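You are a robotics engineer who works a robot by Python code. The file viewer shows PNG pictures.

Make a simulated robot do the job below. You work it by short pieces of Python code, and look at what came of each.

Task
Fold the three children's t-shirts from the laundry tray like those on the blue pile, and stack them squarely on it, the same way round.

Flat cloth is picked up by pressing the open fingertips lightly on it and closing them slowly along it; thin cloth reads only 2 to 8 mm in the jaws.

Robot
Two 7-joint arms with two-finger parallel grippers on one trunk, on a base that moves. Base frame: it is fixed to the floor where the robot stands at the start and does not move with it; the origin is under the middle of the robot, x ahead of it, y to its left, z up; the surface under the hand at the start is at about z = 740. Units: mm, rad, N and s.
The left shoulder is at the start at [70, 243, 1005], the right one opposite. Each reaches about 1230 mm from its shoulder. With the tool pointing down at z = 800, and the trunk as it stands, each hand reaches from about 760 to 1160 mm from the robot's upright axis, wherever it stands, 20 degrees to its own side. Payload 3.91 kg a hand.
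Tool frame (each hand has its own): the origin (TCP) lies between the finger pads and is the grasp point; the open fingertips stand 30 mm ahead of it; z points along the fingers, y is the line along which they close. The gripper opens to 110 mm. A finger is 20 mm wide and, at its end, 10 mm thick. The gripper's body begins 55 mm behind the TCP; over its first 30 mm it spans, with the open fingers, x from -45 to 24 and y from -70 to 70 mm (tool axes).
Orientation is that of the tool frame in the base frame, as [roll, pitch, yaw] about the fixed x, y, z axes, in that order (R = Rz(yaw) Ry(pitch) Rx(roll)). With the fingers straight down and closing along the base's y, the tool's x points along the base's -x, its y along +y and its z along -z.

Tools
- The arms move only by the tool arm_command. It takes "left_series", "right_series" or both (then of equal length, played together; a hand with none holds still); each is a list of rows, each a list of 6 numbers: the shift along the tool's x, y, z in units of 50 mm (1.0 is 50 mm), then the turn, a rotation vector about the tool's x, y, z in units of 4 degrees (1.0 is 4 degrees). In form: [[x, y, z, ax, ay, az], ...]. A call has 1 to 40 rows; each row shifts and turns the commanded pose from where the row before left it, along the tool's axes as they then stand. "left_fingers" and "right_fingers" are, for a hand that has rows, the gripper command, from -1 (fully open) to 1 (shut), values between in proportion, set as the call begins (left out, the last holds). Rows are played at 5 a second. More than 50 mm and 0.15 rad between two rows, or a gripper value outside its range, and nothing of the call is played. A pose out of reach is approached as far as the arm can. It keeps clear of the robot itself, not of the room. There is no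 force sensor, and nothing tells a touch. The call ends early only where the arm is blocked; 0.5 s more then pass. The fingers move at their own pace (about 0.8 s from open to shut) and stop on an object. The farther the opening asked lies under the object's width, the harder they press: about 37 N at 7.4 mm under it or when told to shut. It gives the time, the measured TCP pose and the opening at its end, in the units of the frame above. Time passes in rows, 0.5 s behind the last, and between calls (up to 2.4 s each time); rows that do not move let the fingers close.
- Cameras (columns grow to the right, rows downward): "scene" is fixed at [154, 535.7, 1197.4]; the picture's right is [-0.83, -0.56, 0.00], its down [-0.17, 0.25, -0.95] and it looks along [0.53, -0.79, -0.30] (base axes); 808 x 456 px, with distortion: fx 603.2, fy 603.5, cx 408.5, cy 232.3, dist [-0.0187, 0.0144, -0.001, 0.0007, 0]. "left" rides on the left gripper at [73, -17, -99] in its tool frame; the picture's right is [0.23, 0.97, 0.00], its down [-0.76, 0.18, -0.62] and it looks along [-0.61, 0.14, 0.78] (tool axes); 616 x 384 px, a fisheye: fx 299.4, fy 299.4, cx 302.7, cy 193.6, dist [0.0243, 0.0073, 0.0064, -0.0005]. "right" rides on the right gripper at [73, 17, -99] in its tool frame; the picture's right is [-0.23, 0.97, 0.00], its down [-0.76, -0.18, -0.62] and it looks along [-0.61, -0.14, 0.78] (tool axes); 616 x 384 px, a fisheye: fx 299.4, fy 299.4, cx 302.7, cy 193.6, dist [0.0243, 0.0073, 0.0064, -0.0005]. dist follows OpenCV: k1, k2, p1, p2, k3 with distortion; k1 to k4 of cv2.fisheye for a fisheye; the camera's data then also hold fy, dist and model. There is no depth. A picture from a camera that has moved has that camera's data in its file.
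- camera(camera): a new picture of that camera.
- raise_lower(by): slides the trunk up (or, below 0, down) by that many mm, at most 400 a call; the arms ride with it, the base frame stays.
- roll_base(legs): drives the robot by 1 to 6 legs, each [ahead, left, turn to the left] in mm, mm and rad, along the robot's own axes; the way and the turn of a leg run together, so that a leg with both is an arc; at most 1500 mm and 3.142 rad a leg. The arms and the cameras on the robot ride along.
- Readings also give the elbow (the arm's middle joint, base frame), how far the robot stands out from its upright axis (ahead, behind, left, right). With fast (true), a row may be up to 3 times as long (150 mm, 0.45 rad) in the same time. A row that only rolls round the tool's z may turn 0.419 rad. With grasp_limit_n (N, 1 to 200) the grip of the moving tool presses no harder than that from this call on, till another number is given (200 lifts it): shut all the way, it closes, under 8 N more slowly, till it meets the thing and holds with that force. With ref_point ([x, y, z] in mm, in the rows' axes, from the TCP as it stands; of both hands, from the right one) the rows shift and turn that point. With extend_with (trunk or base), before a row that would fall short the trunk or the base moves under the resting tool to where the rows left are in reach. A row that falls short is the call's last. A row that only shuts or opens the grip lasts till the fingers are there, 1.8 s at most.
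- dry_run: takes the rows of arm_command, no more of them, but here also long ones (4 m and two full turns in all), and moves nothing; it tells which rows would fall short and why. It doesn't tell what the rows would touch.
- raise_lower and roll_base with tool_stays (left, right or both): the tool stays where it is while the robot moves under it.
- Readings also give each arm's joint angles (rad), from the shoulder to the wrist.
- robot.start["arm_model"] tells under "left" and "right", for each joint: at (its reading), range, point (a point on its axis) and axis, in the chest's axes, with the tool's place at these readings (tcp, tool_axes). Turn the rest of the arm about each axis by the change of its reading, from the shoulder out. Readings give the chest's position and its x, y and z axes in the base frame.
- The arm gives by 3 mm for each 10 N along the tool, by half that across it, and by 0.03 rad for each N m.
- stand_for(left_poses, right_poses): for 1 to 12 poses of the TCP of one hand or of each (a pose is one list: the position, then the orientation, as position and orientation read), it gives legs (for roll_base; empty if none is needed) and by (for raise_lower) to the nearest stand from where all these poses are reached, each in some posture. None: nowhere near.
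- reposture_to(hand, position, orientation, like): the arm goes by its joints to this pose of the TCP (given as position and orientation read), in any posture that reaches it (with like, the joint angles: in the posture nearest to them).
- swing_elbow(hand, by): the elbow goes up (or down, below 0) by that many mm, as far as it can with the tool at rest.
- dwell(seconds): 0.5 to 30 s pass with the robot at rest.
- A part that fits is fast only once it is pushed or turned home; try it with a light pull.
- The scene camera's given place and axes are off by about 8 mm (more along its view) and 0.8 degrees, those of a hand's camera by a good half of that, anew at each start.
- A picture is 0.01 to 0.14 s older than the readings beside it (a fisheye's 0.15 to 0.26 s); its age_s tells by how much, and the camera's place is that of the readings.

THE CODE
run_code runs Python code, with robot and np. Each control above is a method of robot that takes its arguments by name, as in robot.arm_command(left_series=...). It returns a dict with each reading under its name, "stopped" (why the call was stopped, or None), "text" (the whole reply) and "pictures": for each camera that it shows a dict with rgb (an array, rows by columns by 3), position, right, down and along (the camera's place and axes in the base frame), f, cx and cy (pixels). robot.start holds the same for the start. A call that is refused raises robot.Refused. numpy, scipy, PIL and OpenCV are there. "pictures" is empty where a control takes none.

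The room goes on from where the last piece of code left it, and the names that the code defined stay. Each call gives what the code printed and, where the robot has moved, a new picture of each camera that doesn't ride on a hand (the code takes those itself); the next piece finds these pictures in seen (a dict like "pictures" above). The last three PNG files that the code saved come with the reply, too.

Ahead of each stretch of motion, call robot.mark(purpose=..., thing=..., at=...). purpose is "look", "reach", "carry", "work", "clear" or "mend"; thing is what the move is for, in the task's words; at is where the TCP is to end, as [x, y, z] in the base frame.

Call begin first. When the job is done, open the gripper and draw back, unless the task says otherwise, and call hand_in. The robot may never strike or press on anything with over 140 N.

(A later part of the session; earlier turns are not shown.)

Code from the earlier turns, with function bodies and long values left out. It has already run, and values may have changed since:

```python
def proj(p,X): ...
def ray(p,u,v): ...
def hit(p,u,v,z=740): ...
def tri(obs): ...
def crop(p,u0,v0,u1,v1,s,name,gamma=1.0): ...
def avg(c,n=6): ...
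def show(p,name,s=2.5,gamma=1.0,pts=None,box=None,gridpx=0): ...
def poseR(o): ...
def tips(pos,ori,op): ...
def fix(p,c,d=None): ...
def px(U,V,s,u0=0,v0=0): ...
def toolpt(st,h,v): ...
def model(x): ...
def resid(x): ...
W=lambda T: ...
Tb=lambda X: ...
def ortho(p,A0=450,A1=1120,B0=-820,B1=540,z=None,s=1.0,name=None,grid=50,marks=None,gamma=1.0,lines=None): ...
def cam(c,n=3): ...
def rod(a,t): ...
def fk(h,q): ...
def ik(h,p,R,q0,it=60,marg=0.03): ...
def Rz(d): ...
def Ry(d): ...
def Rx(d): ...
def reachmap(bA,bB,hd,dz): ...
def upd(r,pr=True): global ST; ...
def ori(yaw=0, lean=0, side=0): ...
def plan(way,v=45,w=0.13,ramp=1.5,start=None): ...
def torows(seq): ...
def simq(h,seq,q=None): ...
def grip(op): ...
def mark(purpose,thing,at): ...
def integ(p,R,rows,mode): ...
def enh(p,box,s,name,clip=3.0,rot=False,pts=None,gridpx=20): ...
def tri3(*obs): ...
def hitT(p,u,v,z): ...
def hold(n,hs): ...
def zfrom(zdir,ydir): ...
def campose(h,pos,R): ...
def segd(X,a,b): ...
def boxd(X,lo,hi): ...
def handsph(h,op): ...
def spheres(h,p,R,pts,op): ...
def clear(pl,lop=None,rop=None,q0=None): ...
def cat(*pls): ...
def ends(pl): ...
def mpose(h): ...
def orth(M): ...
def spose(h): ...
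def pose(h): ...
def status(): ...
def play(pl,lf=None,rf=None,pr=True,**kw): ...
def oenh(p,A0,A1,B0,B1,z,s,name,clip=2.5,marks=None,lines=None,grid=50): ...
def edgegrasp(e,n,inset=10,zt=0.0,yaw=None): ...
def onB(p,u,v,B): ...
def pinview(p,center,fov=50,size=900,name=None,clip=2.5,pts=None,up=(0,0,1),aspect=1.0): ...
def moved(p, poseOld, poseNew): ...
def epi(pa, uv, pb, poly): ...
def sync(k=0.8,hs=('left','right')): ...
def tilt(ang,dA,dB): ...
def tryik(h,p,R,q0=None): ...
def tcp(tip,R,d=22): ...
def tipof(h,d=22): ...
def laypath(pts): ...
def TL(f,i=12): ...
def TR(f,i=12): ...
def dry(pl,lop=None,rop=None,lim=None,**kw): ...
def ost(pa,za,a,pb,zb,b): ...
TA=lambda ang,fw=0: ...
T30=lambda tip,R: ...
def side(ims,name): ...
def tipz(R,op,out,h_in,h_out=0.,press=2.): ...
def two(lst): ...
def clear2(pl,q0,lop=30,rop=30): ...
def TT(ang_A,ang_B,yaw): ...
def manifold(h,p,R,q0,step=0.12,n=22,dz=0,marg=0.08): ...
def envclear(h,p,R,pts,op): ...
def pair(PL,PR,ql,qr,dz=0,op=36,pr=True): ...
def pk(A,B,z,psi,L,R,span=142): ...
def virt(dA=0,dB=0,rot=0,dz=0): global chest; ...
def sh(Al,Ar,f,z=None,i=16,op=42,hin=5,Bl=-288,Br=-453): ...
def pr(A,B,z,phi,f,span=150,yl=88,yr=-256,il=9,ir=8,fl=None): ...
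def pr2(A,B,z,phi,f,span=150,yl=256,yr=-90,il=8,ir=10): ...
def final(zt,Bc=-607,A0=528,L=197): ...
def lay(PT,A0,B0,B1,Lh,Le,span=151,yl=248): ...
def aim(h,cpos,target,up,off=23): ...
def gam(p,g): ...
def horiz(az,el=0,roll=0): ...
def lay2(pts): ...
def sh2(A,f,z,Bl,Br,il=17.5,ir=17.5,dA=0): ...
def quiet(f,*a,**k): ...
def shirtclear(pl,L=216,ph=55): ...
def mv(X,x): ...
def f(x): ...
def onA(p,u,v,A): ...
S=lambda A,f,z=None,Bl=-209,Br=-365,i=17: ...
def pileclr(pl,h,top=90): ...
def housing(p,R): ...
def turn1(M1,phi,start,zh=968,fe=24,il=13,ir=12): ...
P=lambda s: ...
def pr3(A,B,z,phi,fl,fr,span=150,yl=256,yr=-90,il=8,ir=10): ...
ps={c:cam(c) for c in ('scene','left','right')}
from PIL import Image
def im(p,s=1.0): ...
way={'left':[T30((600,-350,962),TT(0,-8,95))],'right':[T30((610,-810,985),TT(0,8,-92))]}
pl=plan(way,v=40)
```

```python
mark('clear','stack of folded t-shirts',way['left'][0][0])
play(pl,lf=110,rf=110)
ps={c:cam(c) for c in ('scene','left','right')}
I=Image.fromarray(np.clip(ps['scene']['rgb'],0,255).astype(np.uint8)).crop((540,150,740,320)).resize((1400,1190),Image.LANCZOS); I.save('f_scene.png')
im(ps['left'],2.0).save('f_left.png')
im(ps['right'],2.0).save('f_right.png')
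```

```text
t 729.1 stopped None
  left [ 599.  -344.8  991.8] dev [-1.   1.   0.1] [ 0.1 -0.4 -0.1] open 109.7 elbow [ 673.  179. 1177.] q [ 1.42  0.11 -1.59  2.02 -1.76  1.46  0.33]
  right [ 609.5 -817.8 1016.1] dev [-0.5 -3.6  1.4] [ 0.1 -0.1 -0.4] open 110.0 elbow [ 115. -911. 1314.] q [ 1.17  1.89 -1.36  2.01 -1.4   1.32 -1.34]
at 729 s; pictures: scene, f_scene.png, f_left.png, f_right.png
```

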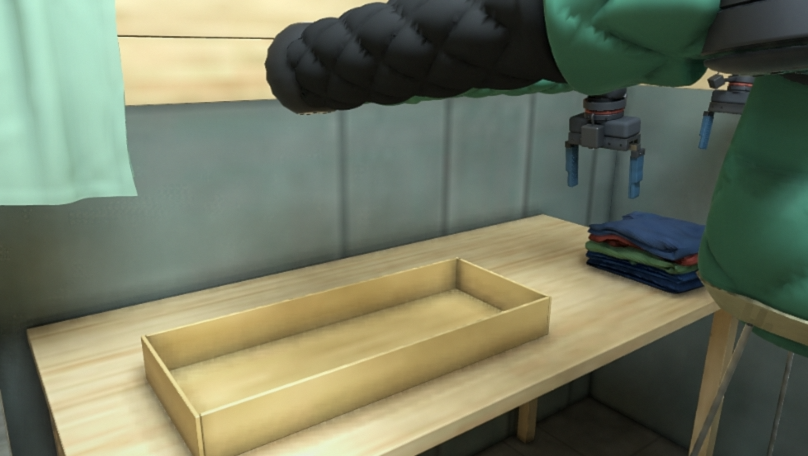

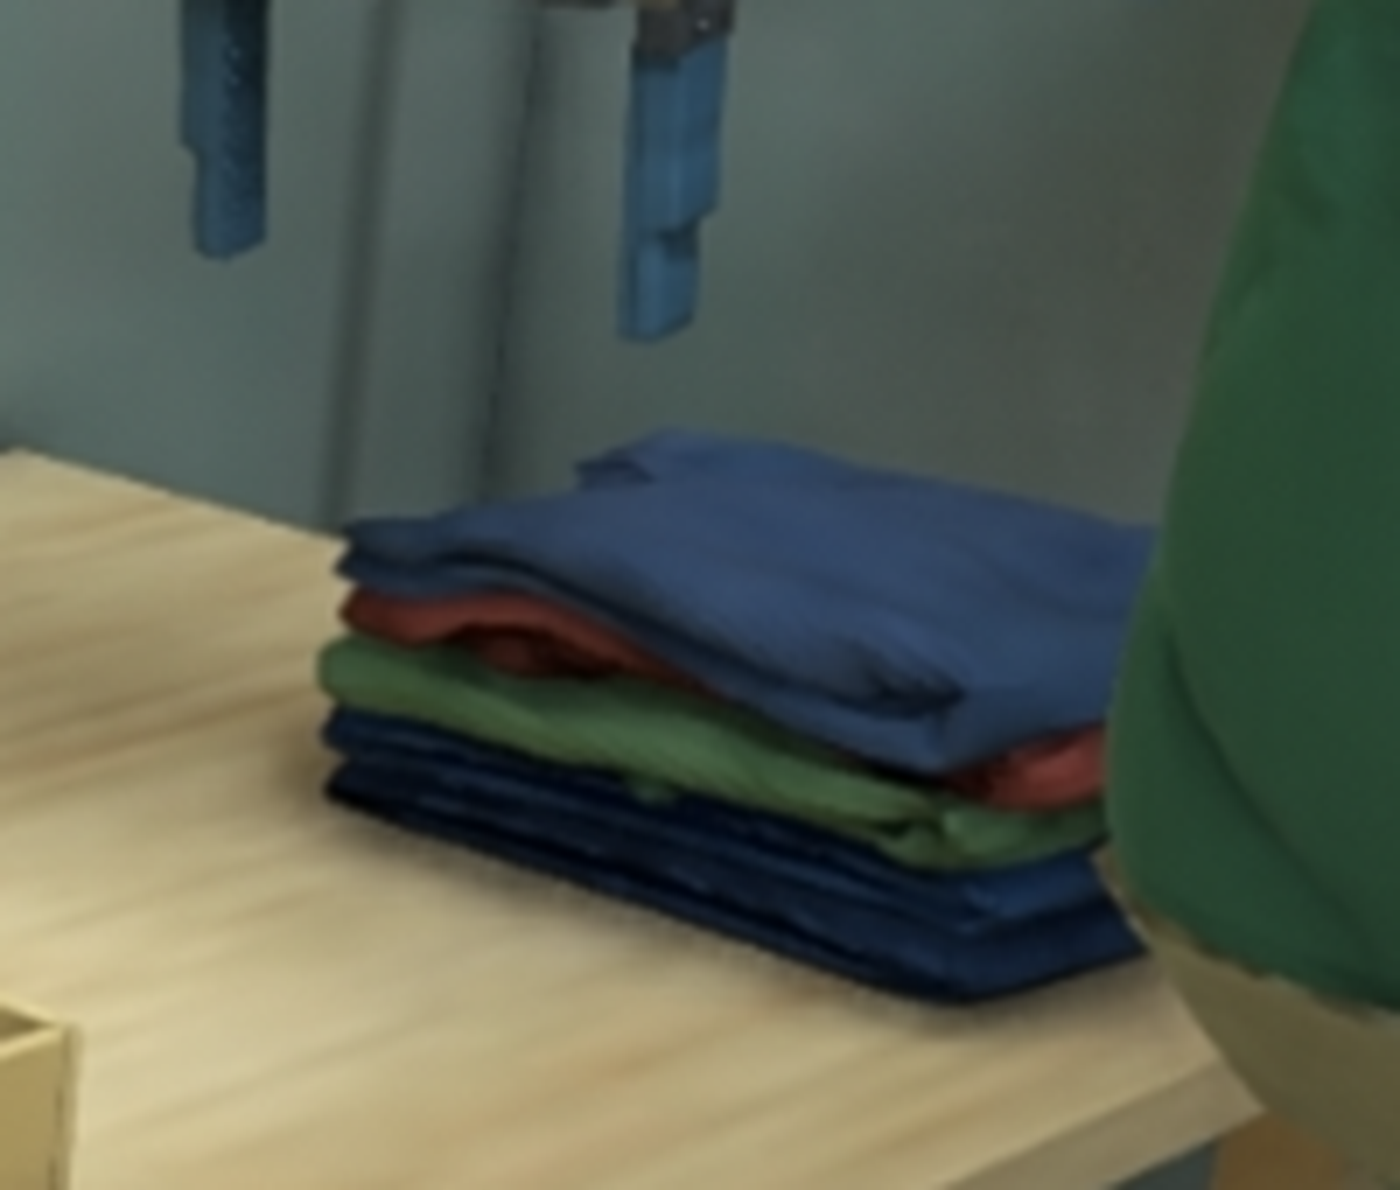

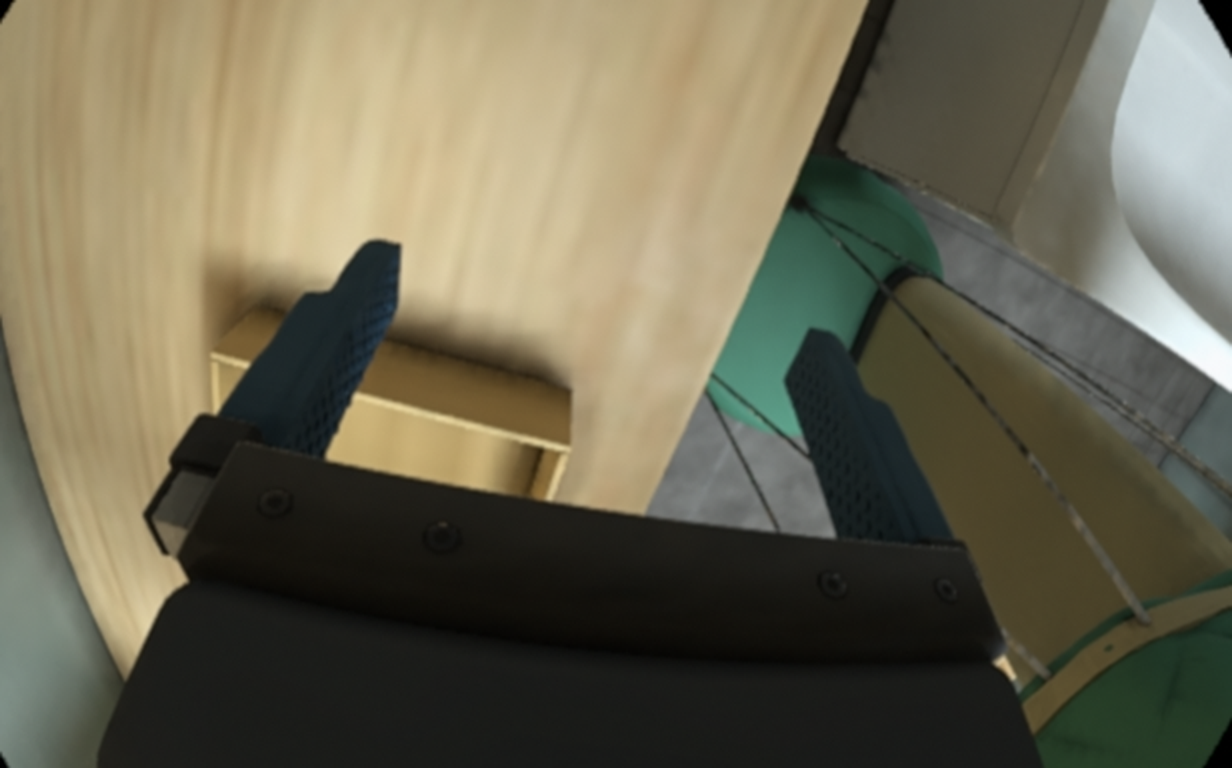

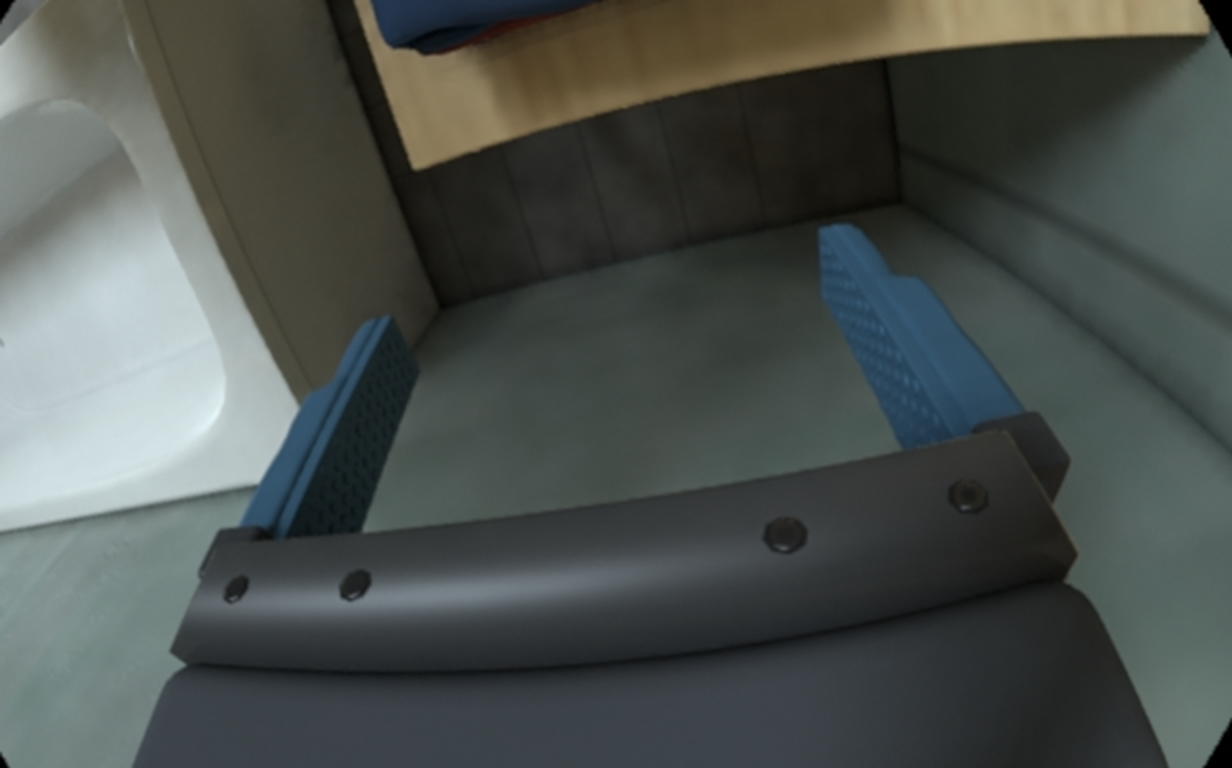

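Request:
hand_in()

```text
Handed in.
```

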